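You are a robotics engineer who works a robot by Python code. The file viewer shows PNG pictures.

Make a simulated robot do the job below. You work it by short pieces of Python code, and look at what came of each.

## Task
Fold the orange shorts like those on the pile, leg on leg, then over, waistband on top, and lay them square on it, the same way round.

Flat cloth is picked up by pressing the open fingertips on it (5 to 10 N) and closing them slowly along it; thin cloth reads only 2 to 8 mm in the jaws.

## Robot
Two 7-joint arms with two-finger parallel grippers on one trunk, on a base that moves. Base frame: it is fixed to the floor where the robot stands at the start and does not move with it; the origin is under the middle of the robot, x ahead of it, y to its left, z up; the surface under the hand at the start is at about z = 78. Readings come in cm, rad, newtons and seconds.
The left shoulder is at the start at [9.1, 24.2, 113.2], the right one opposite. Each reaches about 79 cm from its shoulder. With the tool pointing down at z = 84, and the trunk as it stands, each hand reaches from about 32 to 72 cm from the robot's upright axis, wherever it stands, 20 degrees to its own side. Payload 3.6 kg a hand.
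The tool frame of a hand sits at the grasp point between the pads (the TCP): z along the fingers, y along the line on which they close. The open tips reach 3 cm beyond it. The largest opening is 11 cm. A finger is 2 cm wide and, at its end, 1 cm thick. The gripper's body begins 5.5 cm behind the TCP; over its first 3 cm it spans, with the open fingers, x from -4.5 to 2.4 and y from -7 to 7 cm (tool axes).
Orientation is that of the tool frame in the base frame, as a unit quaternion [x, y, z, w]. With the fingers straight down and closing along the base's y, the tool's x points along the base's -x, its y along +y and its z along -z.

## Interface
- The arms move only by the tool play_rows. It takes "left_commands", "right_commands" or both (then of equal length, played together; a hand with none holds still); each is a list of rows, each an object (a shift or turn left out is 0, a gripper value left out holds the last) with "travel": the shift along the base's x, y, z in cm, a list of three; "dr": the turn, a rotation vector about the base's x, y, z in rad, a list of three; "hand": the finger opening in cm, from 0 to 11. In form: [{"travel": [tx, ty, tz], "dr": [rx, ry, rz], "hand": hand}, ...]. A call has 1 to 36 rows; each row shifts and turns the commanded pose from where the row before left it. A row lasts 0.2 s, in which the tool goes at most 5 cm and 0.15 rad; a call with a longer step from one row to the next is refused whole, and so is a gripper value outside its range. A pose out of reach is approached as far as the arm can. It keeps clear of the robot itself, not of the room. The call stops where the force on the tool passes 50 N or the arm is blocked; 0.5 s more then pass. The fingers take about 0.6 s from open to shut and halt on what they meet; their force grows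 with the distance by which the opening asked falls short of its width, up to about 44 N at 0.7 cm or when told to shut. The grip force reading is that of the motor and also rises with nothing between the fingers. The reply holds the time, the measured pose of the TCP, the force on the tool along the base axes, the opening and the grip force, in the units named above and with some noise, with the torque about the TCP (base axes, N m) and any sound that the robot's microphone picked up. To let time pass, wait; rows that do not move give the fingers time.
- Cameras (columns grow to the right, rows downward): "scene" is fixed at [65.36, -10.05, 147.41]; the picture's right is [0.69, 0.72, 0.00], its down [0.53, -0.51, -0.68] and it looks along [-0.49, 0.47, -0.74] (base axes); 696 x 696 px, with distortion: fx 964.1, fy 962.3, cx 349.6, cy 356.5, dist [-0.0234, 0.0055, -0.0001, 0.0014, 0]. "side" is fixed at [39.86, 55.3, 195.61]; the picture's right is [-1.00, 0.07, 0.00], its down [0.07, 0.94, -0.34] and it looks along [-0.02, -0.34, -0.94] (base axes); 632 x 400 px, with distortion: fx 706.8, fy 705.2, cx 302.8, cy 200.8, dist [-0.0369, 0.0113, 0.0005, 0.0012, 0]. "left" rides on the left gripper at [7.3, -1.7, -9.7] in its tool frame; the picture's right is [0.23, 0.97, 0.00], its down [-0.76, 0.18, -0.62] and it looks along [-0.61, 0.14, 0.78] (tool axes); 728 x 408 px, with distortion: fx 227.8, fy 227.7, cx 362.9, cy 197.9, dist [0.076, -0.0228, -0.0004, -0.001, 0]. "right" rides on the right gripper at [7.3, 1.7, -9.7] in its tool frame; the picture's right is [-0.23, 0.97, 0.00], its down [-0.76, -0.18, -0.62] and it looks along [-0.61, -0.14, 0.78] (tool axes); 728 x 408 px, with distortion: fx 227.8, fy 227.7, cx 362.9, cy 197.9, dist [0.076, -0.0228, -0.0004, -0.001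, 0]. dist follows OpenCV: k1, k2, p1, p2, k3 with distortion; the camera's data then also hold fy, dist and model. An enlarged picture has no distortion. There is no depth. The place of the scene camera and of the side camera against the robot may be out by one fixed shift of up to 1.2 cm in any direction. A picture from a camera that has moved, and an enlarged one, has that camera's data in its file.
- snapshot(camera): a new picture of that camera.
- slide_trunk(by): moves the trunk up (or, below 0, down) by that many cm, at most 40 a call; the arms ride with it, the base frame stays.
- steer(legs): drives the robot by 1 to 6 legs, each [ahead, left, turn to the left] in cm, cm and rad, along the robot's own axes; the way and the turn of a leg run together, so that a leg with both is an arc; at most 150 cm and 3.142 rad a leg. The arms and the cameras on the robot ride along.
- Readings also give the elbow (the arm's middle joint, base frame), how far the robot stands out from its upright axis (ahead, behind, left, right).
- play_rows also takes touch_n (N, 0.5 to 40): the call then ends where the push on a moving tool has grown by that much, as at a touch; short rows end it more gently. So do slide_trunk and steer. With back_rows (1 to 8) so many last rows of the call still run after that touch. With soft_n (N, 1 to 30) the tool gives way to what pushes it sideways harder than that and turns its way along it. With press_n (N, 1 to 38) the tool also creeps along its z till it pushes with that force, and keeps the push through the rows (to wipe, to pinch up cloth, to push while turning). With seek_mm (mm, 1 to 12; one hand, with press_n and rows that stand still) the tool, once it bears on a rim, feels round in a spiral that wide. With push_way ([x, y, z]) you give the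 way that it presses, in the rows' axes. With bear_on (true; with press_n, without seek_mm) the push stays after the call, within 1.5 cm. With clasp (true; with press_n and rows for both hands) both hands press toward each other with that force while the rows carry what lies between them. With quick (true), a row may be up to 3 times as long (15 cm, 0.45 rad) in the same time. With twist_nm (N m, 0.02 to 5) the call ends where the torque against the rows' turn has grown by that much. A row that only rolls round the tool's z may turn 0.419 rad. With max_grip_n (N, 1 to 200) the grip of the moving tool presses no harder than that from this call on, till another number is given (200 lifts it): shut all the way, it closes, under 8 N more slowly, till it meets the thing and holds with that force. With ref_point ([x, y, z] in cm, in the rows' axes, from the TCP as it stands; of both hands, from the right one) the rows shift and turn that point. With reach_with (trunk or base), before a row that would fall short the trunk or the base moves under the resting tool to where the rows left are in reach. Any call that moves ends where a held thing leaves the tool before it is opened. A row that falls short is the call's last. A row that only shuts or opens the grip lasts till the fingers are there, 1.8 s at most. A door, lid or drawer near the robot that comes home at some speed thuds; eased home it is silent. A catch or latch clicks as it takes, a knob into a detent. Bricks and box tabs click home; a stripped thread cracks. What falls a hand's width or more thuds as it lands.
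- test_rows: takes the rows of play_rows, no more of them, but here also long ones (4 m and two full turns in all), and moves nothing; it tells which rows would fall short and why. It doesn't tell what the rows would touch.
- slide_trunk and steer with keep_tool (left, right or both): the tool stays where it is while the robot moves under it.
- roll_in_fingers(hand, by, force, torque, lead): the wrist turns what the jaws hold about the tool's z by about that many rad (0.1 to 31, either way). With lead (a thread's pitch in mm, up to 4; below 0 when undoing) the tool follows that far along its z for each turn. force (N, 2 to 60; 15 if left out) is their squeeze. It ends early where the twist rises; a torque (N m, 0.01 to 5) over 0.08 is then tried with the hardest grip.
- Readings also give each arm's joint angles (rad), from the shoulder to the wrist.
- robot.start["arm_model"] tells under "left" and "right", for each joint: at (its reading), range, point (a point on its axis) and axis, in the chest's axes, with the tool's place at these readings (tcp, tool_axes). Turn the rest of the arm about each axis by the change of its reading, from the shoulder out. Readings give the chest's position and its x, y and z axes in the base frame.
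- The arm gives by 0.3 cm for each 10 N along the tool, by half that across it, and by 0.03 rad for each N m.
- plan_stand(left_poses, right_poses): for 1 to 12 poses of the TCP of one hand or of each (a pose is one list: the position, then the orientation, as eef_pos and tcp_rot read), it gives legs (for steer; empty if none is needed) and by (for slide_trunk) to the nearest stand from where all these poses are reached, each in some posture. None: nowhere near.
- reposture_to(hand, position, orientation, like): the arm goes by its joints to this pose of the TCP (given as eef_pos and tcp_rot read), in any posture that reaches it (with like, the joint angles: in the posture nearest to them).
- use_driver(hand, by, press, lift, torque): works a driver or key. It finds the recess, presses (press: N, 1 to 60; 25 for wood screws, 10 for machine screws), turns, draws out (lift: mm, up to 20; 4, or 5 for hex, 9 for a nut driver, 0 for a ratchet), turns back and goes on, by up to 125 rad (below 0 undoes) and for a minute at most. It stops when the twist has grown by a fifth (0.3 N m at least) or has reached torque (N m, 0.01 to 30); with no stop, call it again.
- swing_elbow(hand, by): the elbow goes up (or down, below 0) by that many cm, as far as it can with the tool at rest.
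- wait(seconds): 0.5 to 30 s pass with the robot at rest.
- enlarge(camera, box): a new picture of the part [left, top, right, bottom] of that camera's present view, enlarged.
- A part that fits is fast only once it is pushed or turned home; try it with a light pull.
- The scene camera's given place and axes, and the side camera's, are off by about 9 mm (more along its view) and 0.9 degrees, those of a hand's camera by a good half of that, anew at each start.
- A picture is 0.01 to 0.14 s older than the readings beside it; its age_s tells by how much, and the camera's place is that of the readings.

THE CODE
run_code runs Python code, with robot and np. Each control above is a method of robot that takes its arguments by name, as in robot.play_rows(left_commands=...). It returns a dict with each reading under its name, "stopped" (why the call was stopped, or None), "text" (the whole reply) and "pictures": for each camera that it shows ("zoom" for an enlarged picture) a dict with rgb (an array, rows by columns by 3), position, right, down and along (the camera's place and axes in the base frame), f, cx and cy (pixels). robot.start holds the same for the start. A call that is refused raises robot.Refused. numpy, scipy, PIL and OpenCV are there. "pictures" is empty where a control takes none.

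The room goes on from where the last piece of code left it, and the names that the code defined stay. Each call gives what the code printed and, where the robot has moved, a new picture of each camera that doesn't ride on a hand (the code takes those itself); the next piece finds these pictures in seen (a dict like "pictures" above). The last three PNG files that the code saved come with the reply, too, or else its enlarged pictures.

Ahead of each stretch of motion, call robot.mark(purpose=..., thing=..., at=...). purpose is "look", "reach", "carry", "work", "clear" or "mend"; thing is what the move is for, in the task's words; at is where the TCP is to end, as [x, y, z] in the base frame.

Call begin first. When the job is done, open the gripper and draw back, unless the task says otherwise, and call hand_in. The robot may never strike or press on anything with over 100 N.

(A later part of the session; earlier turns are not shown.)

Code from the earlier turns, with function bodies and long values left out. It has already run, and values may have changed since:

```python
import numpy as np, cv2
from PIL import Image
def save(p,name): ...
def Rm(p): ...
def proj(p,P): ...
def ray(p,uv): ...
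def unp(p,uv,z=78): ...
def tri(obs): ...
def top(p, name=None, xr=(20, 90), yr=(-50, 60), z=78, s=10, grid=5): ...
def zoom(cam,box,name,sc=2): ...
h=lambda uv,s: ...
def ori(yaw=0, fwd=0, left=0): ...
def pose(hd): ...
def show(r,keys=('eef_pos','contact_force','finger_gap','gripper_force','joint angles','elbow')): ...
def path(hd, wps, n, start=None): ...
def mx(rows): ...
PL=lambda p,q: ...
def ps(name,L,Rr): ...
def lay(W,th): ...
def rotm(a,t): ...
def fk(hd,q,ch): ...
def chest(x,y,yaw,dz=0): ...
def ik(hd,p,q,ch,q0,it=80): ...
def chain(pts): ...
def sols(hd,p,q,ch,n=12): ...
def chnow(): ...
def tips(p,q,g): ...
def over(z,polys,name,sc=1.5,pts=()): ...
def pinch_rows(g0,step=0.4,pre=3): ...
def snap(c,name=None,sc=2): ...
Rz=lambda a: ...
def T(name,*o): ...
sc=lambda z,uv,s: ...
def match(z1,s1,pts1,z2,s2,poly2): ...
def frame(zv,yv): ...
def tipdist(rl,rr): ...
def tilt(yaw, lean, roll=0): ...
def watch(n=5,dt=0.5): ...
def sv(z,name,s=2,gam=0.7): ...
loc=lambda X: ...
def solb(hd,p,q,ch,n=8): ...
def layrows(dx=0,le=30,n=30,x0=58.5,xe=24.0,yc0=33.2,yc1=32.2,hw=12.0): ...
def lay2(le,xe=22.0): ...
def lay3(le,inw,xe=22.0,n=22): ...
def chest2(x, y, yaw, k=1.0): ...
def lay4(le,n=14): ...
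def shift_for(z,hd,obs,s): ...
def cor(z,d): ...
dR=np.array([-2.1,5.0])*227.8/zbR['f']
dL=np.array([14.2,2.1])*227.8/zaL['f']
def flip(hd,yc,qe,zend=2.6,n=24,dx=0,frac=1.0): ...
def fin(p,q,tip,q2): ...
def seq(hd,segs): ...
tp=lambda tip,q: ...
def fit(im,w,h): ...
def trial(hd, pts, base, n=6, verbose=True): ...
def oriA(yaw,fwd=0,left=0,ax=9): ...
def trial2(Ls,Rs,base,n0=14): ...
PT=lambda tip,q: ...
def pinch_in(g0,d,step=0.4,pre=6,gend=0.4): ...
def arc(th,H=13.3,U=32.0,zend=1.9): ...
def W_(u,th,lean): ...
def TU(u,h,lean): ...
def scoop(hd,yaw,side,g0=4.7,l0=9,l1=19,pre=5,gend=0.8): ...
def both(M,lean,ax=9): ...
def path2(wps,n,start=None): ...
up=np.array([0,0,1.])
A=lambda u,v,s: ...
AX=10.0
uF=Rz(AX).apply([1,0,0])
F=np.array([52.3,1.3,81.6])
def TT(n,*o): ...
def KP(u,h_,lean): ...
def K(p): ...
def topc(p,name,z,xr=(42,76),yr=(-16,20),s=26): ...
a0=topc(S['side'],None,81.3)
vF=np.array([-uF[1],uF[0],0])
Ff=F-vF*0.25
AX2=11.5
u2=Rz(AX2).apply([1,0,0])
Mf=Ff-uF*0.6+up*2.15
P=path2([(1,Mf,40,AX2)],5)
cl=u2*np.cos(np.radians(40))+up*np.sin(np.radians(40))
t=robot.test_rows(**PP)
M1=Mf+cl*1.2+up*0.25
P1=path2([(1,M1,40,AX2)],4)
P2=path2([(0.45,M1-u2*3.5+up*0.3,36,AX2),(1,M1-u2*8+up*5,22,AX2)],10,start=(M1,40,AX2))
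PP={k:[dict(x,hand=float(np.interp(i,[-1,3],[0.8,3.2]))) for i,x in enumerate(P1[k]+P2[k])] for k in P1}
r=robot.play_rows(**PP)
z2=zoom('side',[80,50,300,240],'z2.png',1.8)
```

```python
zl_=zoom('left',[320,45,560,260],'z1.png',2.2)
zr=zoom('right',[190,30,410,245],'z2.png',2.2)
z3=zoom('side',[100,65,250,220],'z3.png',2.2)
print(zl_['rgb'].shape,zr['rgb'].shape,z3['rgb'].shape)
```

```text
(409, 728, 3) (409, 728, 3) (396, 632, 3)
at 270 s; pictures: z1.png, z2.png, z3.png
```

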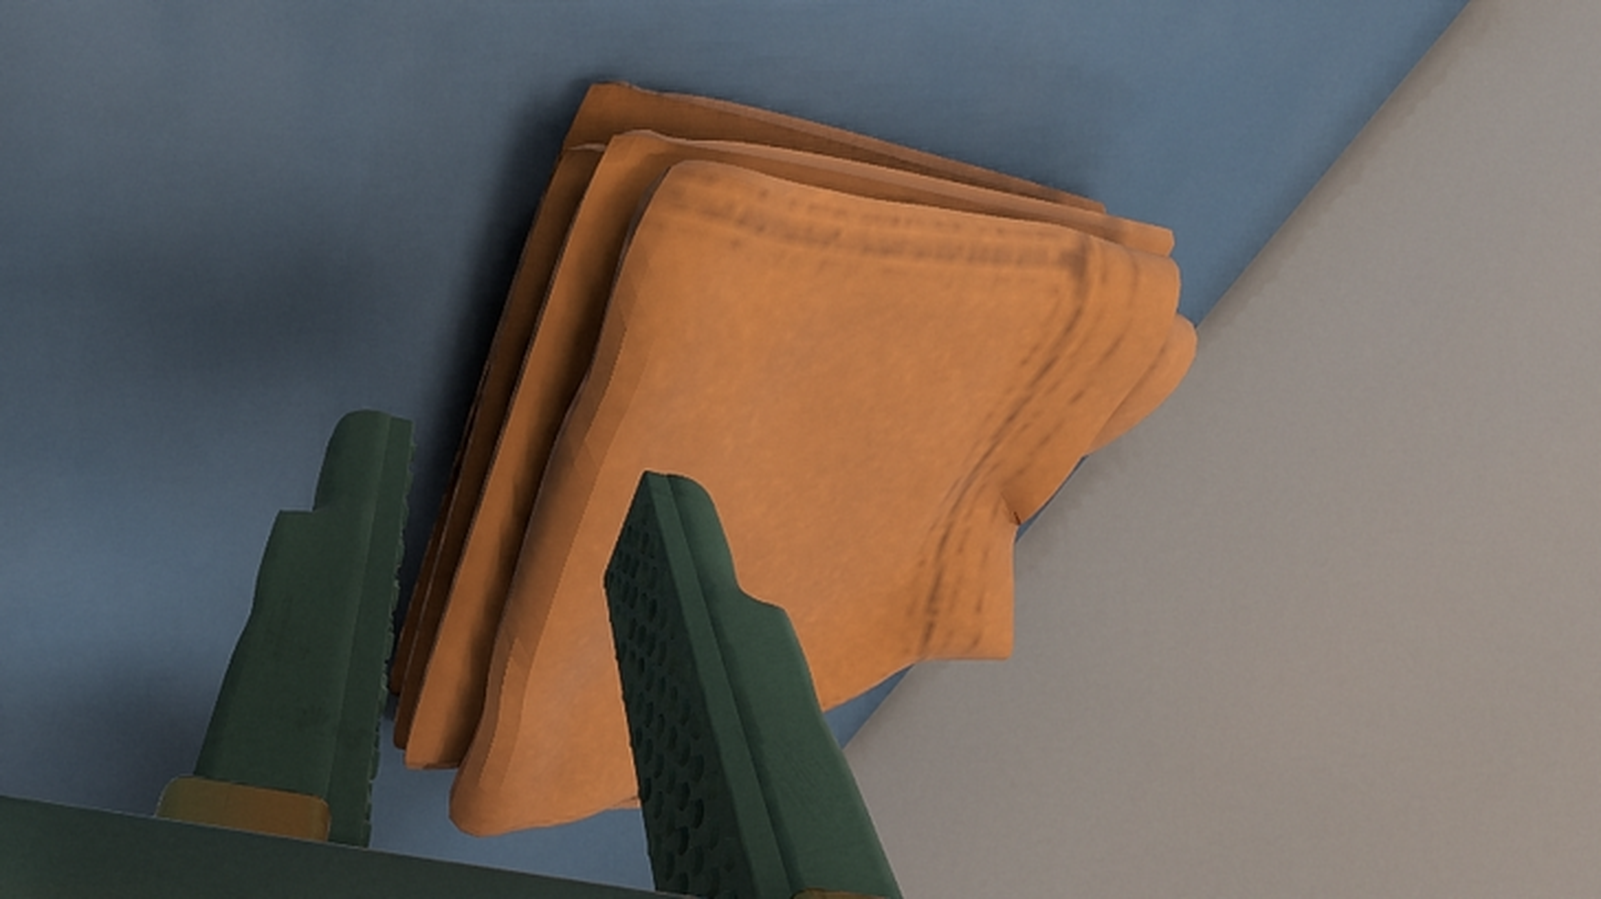

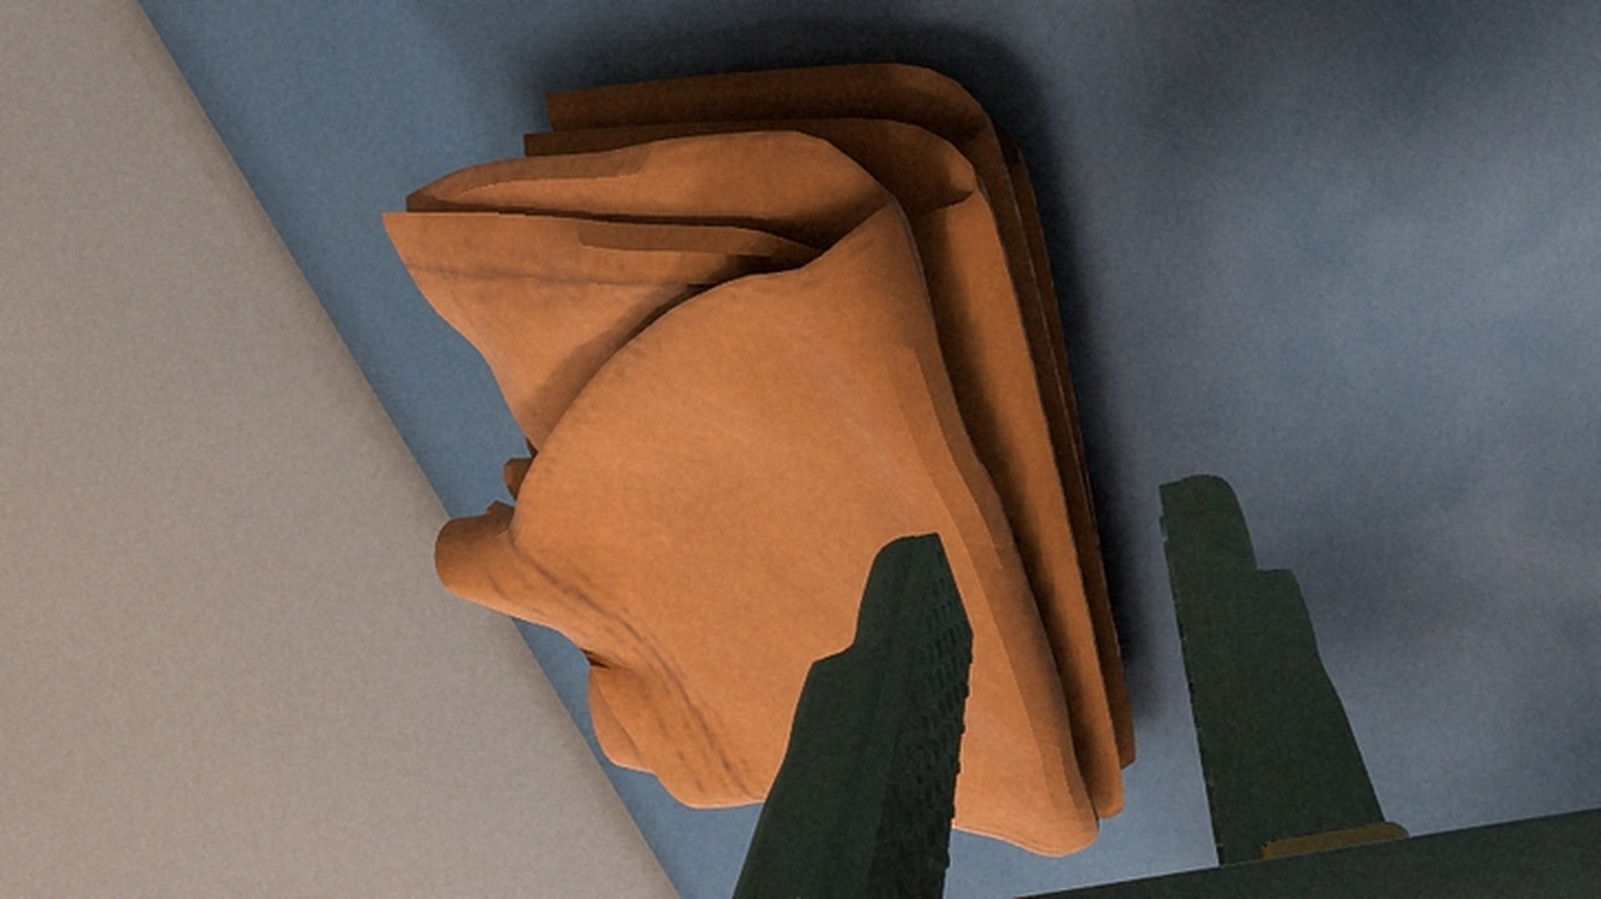

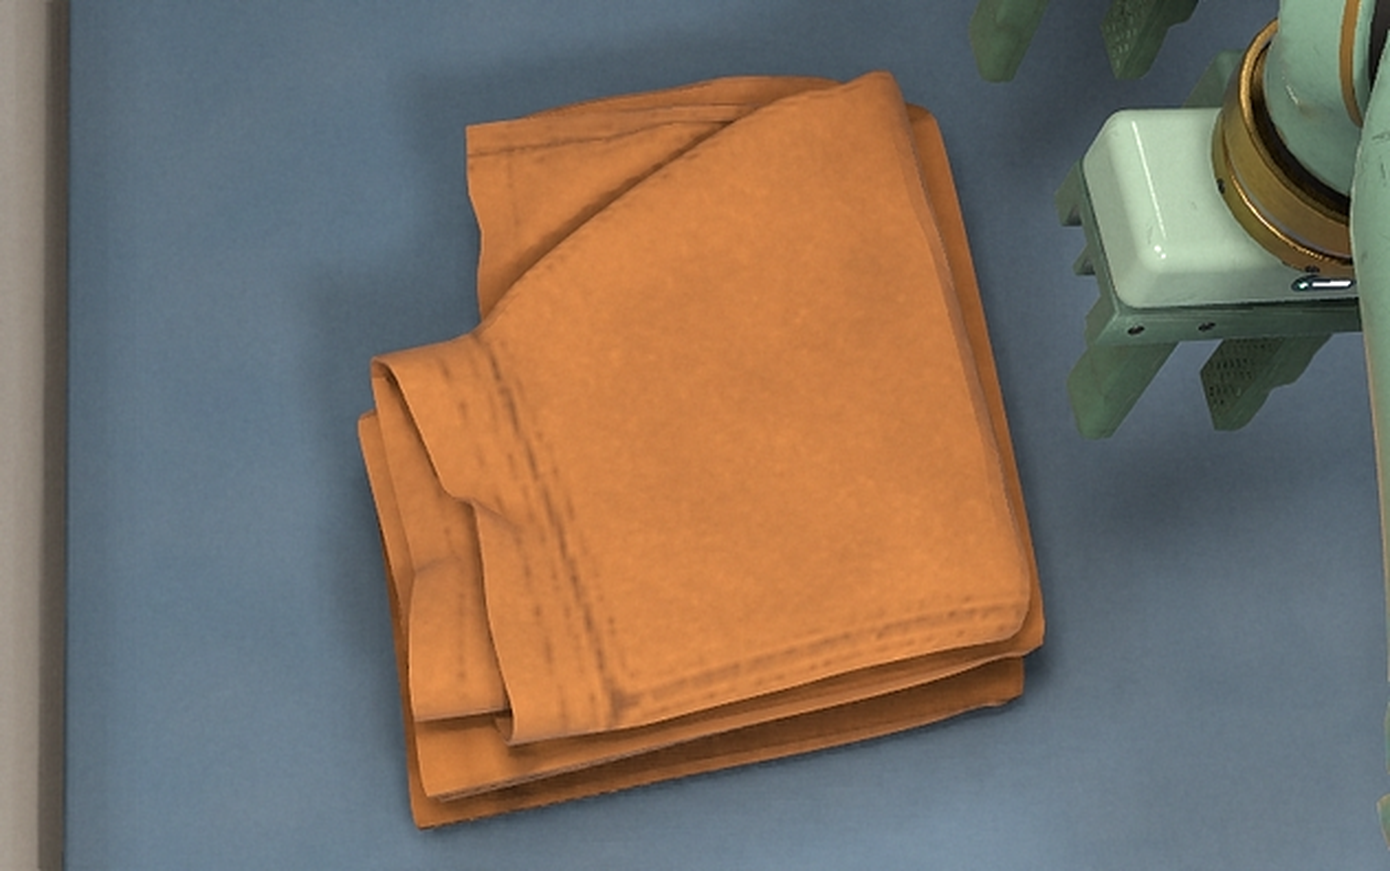

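```python
s=2.2
TT('hem A right',(zr,384,213,s),(z3,467,126,s))
TT('band right top',(zl_,1012,657,s),(z3,385,355,s))
TT('band right top R',(zr,437,560,s),(z3,378,358,s))
TT('band kink',(zl_,1018,522,s),(z3,472,501,s))
TT('band seam left',(zl_,1078,258,s),(z3,620,700,s))
TT('band left top',(zl_,1178,290,s),(z3,507,735,s))
TT('fold left',(zl_,672,165,s),(z3,1025,622,s))
TT('fold left R',(zr,1092,838,s),(z3,1025,622,s))
TT('fold right',(zr,893,203,s),(z3,885,73,s))
TT('pile waist L',(zl_,1172,232,s),(z3,428,797,s))
TT('pile fold L',(zl_,615,134,s),(z3,1043,642,s))
TT('pile fold R',(zr,975,190,s),(z3,922,107,s))
TT('pile bottom waist L',(zl_,1103,205,s),(z3,418,828,s))
```

```text
hem A right [65.39 -8.14 84.21] [0.04 0.04] u,v,h [ 11.2 -11.6   2.6]
band right top [67.33  1.1  86.3 ] [0.25 0.25] u,v,h [14.8 -2.8  4.7]
band right top R [67.59  0.85 86.28] [0.06 0.06] u,v,h [15.  -3.1  4.7]
band kink [65.05  5.11 84.46] [0.04 0.04] u,v,h [13.2  1.5  2.9]
band seam left [60.71 11.68 83.35] [0.18 0.18] u,v,h [10.1  8.8  1.7]
band left top [64.13 12.45 83.92] [0.14 0.14] u,v,h [13.6  8.9  2.3]
fold left [48.37  9.79 82.94] [0.11 0.11] u,v,h [-2.4  9.   1.3]
fold left R [48.6   9.77 83.28] [0.21 0.21] u,v,h [-2.2  9.   1.7]
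fold right [52.   -9.17 83.9 ] [0.06 0.06] u,v,h [ -2.1 -10.3   2.3]
pile waist L [67.09 13.46 81.  ] [0.11 0.11] u,v,h [16.7  9.4 -0.6]
pile fold L [48.    9.72 81.14] [0.06 0.06] u,v,h [-2.8  9.  -0.5]
pile fold R [51.09 -8.89 82.14] [0. 0.] u,v,h [-3.  -9.8  0.5]
pile bottom waist L [68.14 13.33 77.82] [0.13 0.13] u,v,h [17.7  9.1 -3.8]
at 270 s; pictures: none, as the robot has not moved
```

```python
pR,qR=pose('right'); pL,qL=pose('left')
qT=oriA(-90,34,-3)
tP=np.array([67.2,2.5,0])
ll=path('left',[(0.42,tp((56,4.8,91.0),qT),None,None),(0.72,tp(tP+[-0.3,0,88.6],qT),qT,0.5),(1,tp(tP+[0,0,83.6],qT),qT,0.5)],16)
qE=oriA(-255,10,0)
rr=path('right',[(0.7,np.array([38,-20,100.]),qE,6.0)],16)
t=robot.test_rows(left_commands=ll+[{'travel':[0,0,-1.5]}],right_commands=rr+[{}]); print(mx(ll),mx(rr),t['text'][:300])
if 'every row' in t['text']:
    robot.mark(purpose='work',thing='orange shorts (pat the waistband flat)',at=[float(a) for a in tp(tP+[0,0,82.5],qT)])
    r=robot.play_rows(left_commands=ll,right_commands=rr); show(r,('eef_pos','finger_gap','contact_force'))
    if r['stopped'] is None:
        r=robot.play_rows(left_commands=[{}]*10,press_n=8,push_way=[0,0,-1]); show(r,('eef_pos','finger_gap','contact_force'))
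l=snap('left','l.png',1.8)
z3=zoom('side',[100,65,250,220],'z3.png',2.2)
```

```text
(np.float64(3.81), np.float64(0.023)) (np.float64(2.2), np.float64(0.035)) every row is in reach
t 274.0 stopped None base [-8.79, 0.44, 0.003]
  left eef_pos=[65.47, 2.39, 86.02] finger_gap=0.54 contact_force=[1.6, 1.3, 0.6] zax [ 0.56  0.04 -0.83] xax [-0.15  0.99 -0.05]
  right eef_pos=[38.04, -19.98, 100.03] finger_gap=6.12 contact_force=[0.6, -0.2, 0.1] zax [ 0.16  0.02 -0.99] xax [ 0.4  -0.91  0.05]
t 276.2 stopped None base [-8.79, 0.44, 0.003]
  left eef_pos=[65.45, 2.36, 85.54] finger_gap=0.5 contact_force=[1.2, 1.8, 7.6] zax [ 0.56  0.04 -0.83] xax [-0.15  0.99 -0.06]
  right eef_pos=[37.97, -19.98, 100.06] finger_gap=6.12 contact_force=[0.1, 0.0, -0.1] zax [ 0.16  0.02 -0.99] xax [ 0.4  -0.91  0.05]
at 276 s; pictures: scene, side, l.png, z3.png
```

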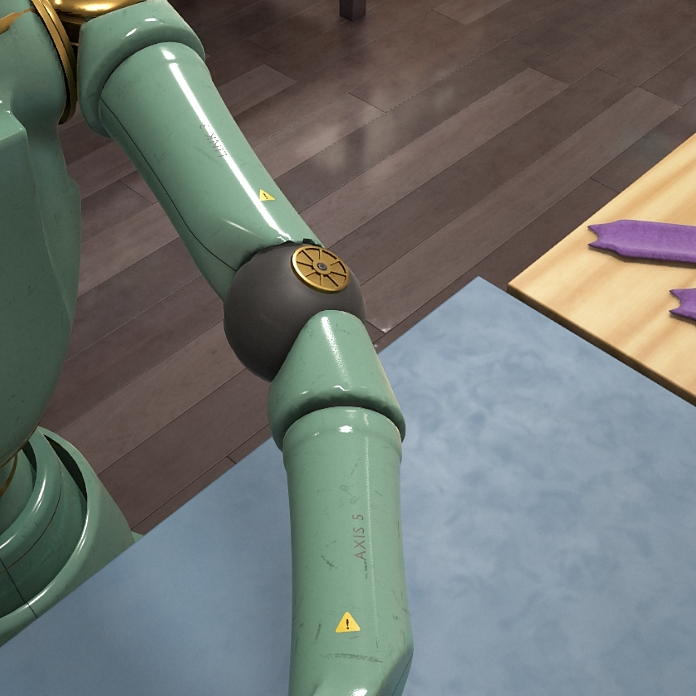

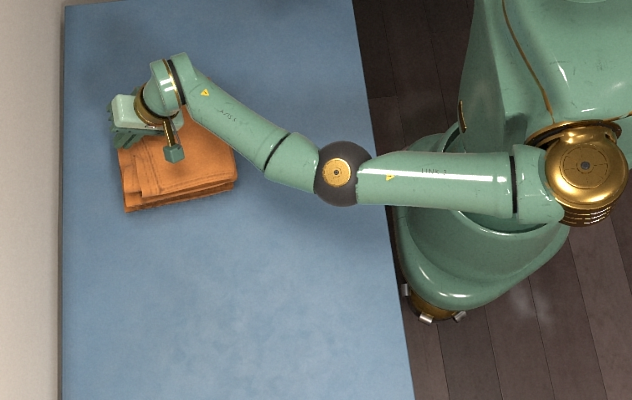

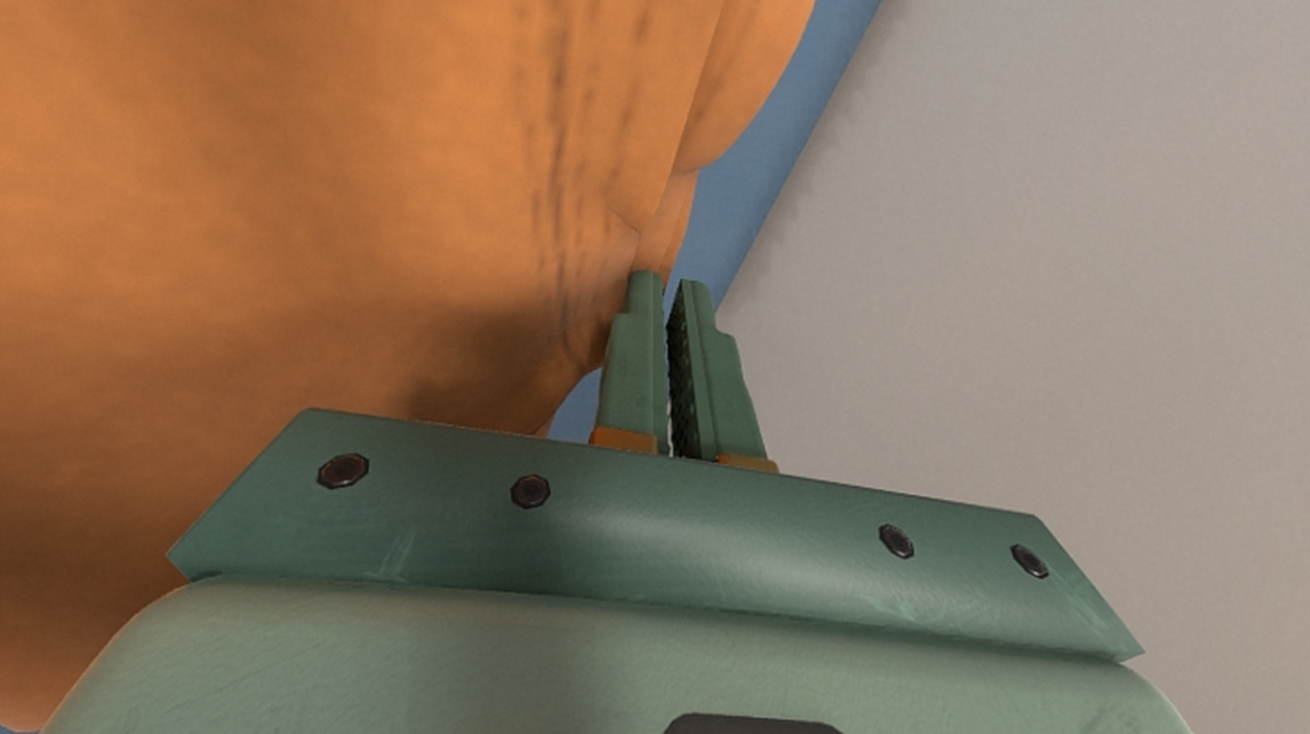

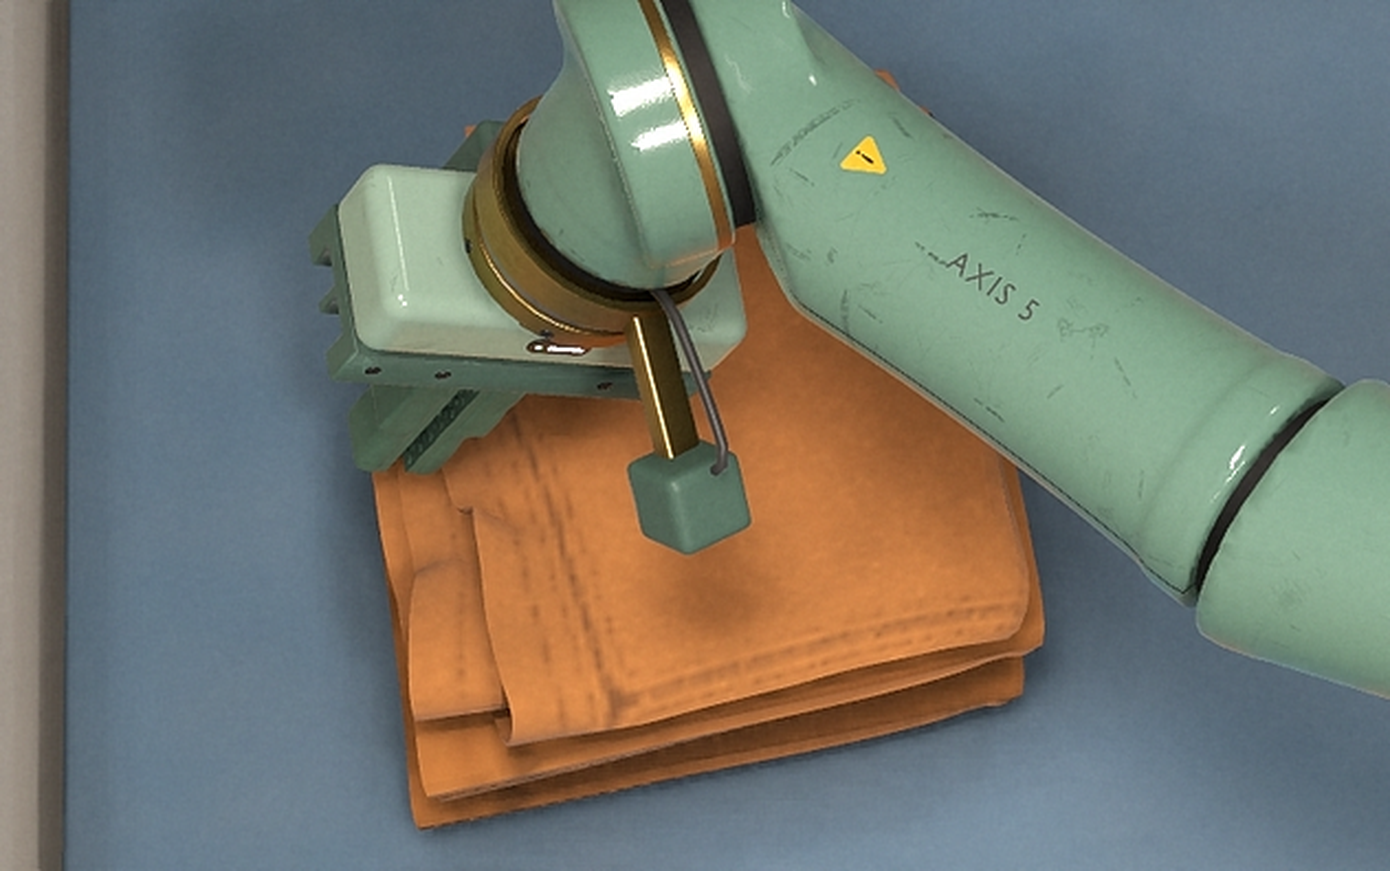

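```python
pL,qL=pose('left'); qE=oriA(-85,15,0)
ll=path('left',[(0.28,pL+[-0.3,0,6],qL,0.5),(1,np.array([42,21,100.]),qE,6.0)],15)
t=robot.test_rows(left_commands=ll); print(mx(ll),t['text'][:300])
if 'every row' in t['text']:
    robot.mark(purpose='clear',thing='orange shorts (on the pile)',at=[42,21,100])
    r=robot.play_rows(left_commands=ll); show(r,('eef_pos','finger_gap','contact_force'))
l=snap('left','l.png',1.8); c=snap('right','c.png',1.8)
z3=zoom('side',[100,65,250,220],'z3.png',2.2)
```

```text
(np.float64(4.1), np.float64(0.04)) every row is in reach
t 279.7 stopped None base [-8.79, 0.44, 0.003]
  left eef_pos=[42.05, 20.95, 99.61] finger_gap=5.96 contact_force=[0.9, 0.9, 0.2] zax [ 0.25  0.05 -0.97] xax [-0.24  0.97 -0.02]
  right eef_pos=[38.05, -20.01, 100.04] finger_gap=6.12 contact_force=[0.3, 0.3, 0.3] zax [ 0.16  0.02 -0.99] xax [ 0.4  -0.91  0.05]
at 280 s; pictures: scene, side, l.png, c.png, z3.png
```

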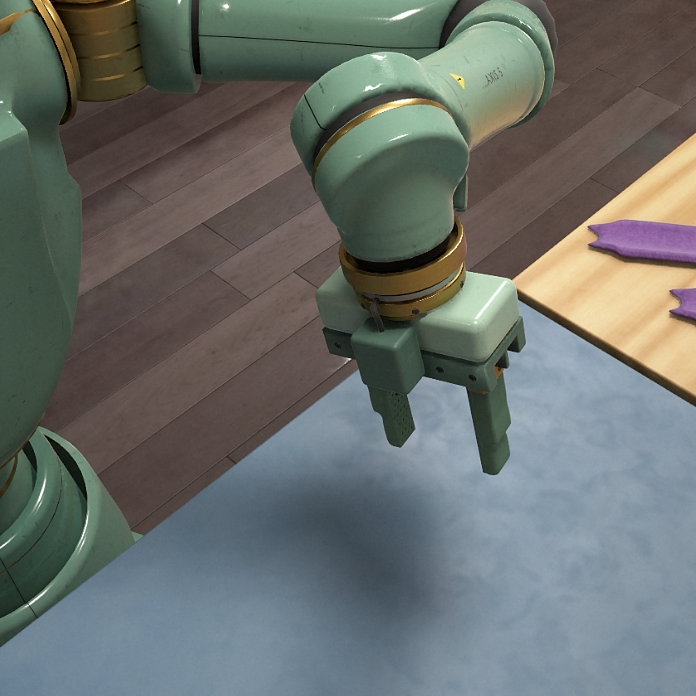

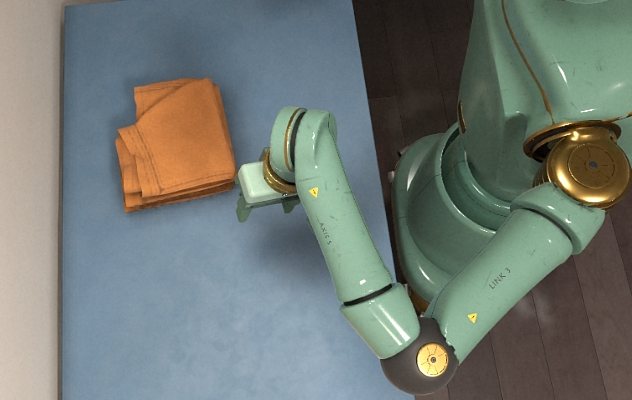

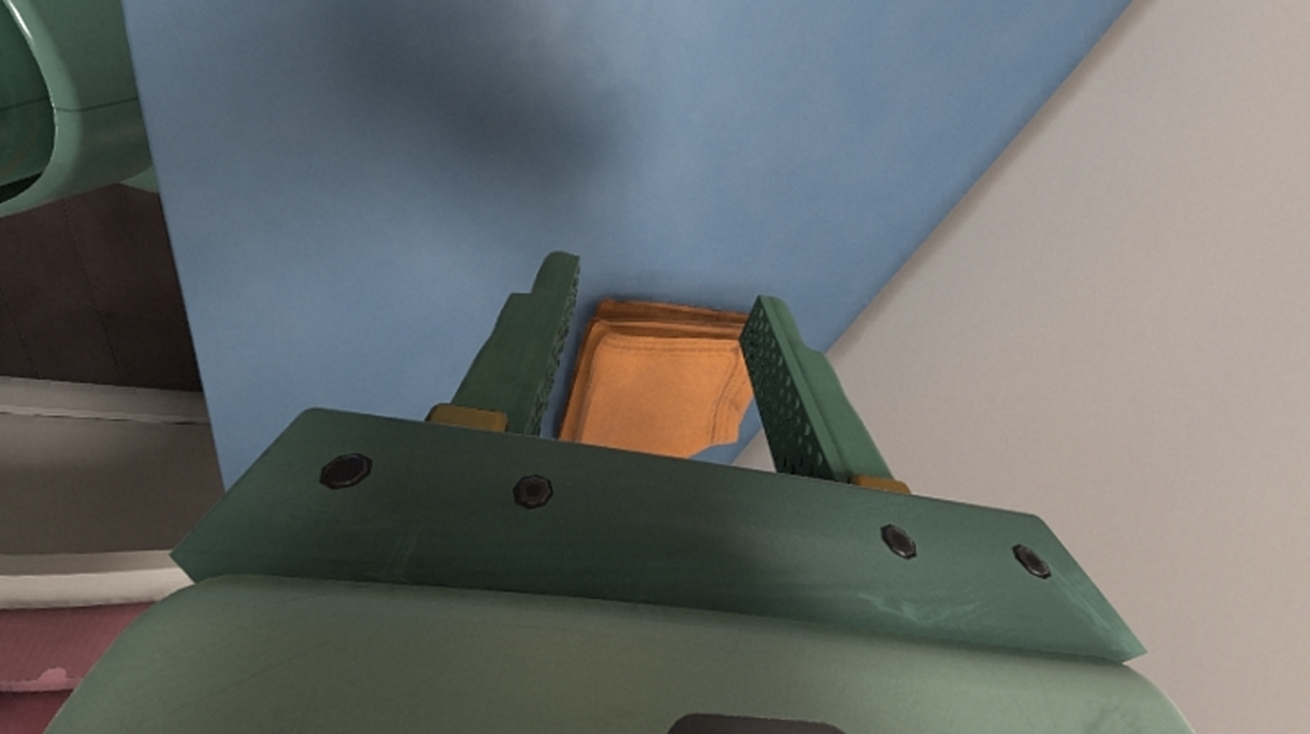

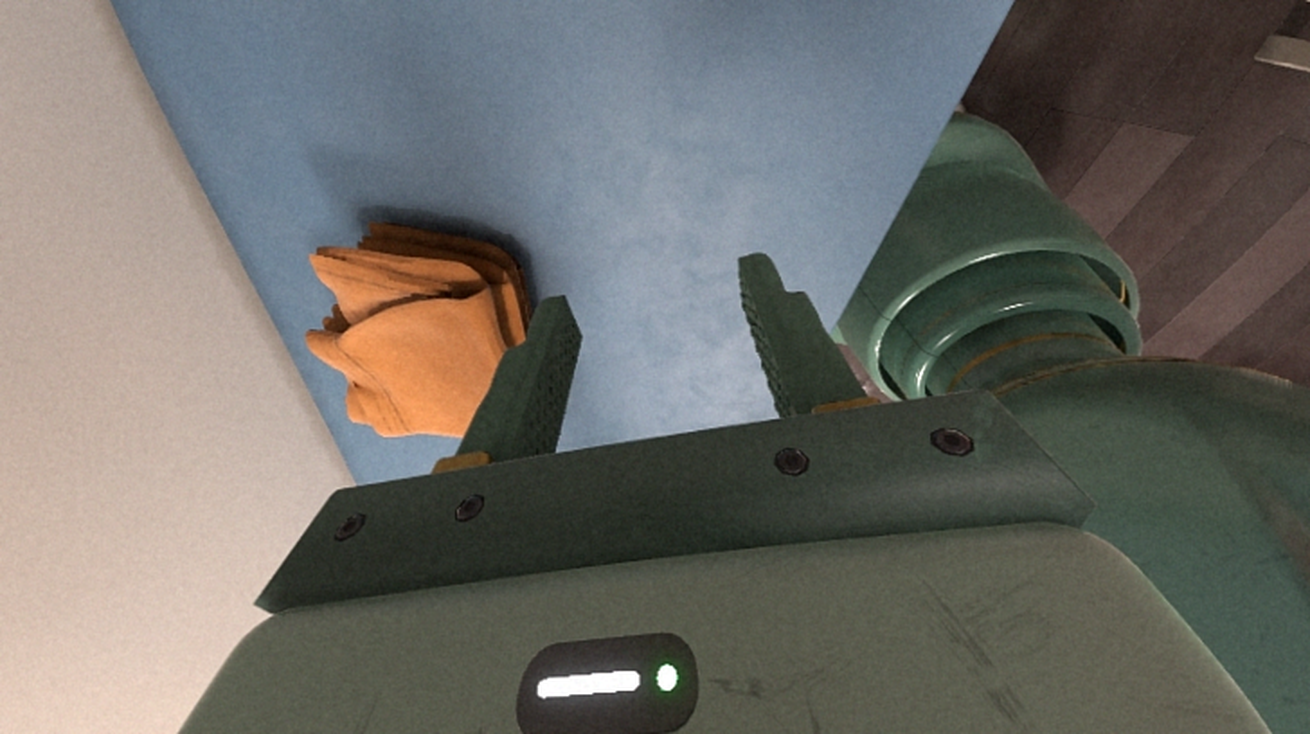

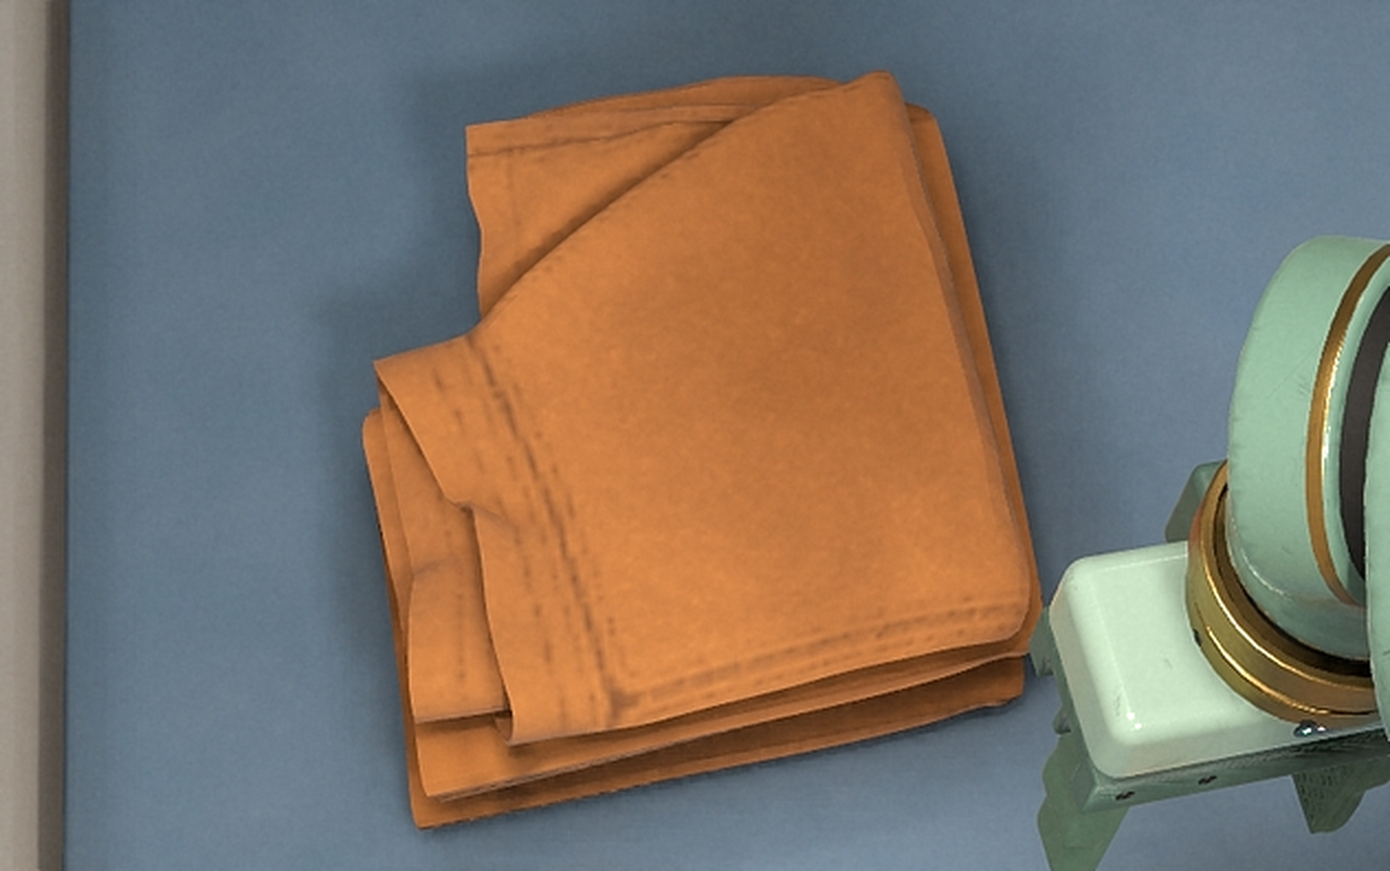

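```python
zr=zoom('right',[155,110,315,255],'z2.png',2.2)
zl_=zoom('left',[300,155,440,265],'z1.png',2.2)
cc=cor(c,dR); lc=cor(l,dL)
TT('band right end',(cc,306,338,1.8),(z3,375,361,2.2))
TT('band right end L',(lc,737,441,1.8),(z3,378,361,2.2))
TT('hem A right',(cc,309,256,1.8),(z3,467,126,2.2))
```

```text
band right end [68.14  0.05 84.42] [0.04 0.04] u,v,h [15.4 -4.   2.8]
band right end L [68.4  -1.09 82.51] [0.23 0.23] u,v,h [15.4 -5.2  0.9]
hem A right [65.47 -8.33 83.86] [0.04 0.04] u,v,h [ 11.3 -11.8   2.3]
at 280 s; pictures: z2.png, z1.png
```

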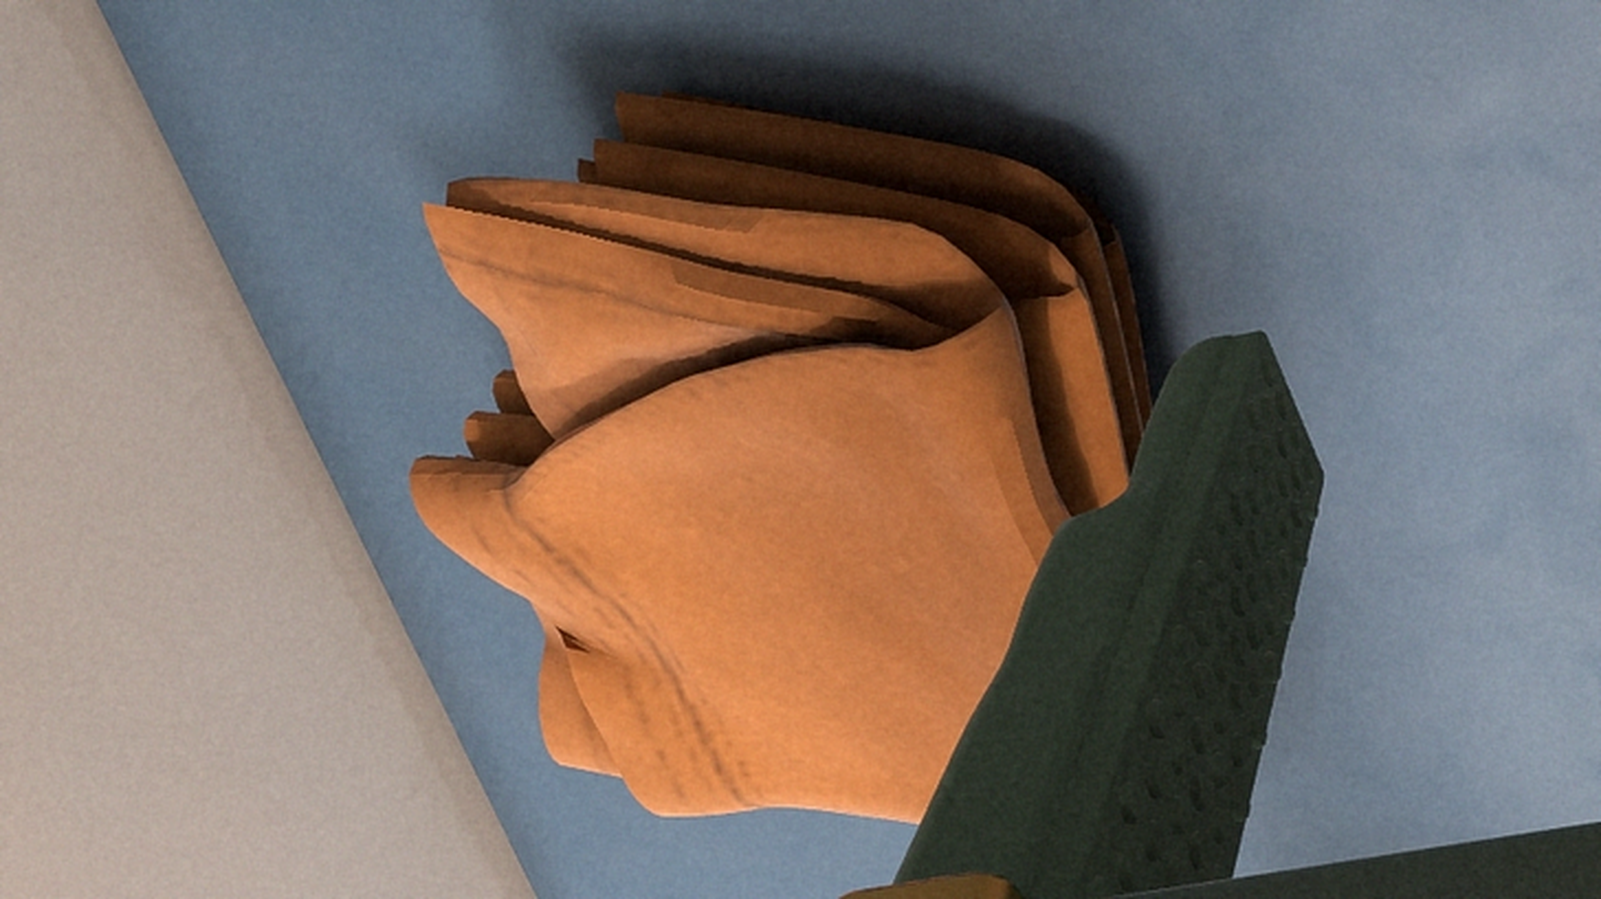

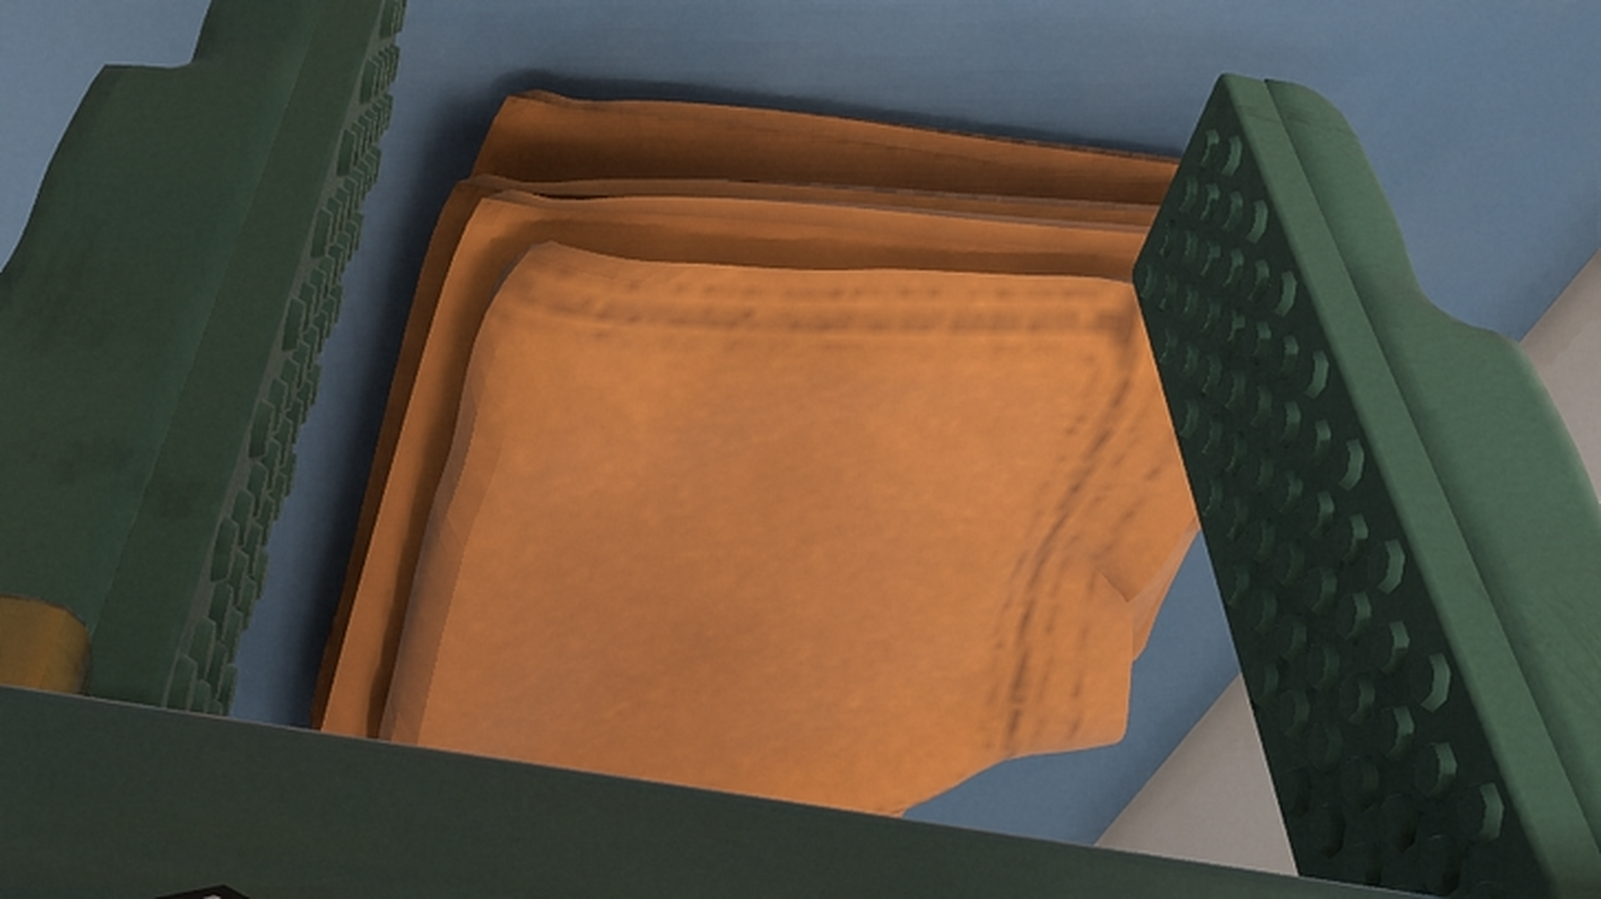

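Request:
hand_in()

```text
Handed in.
```

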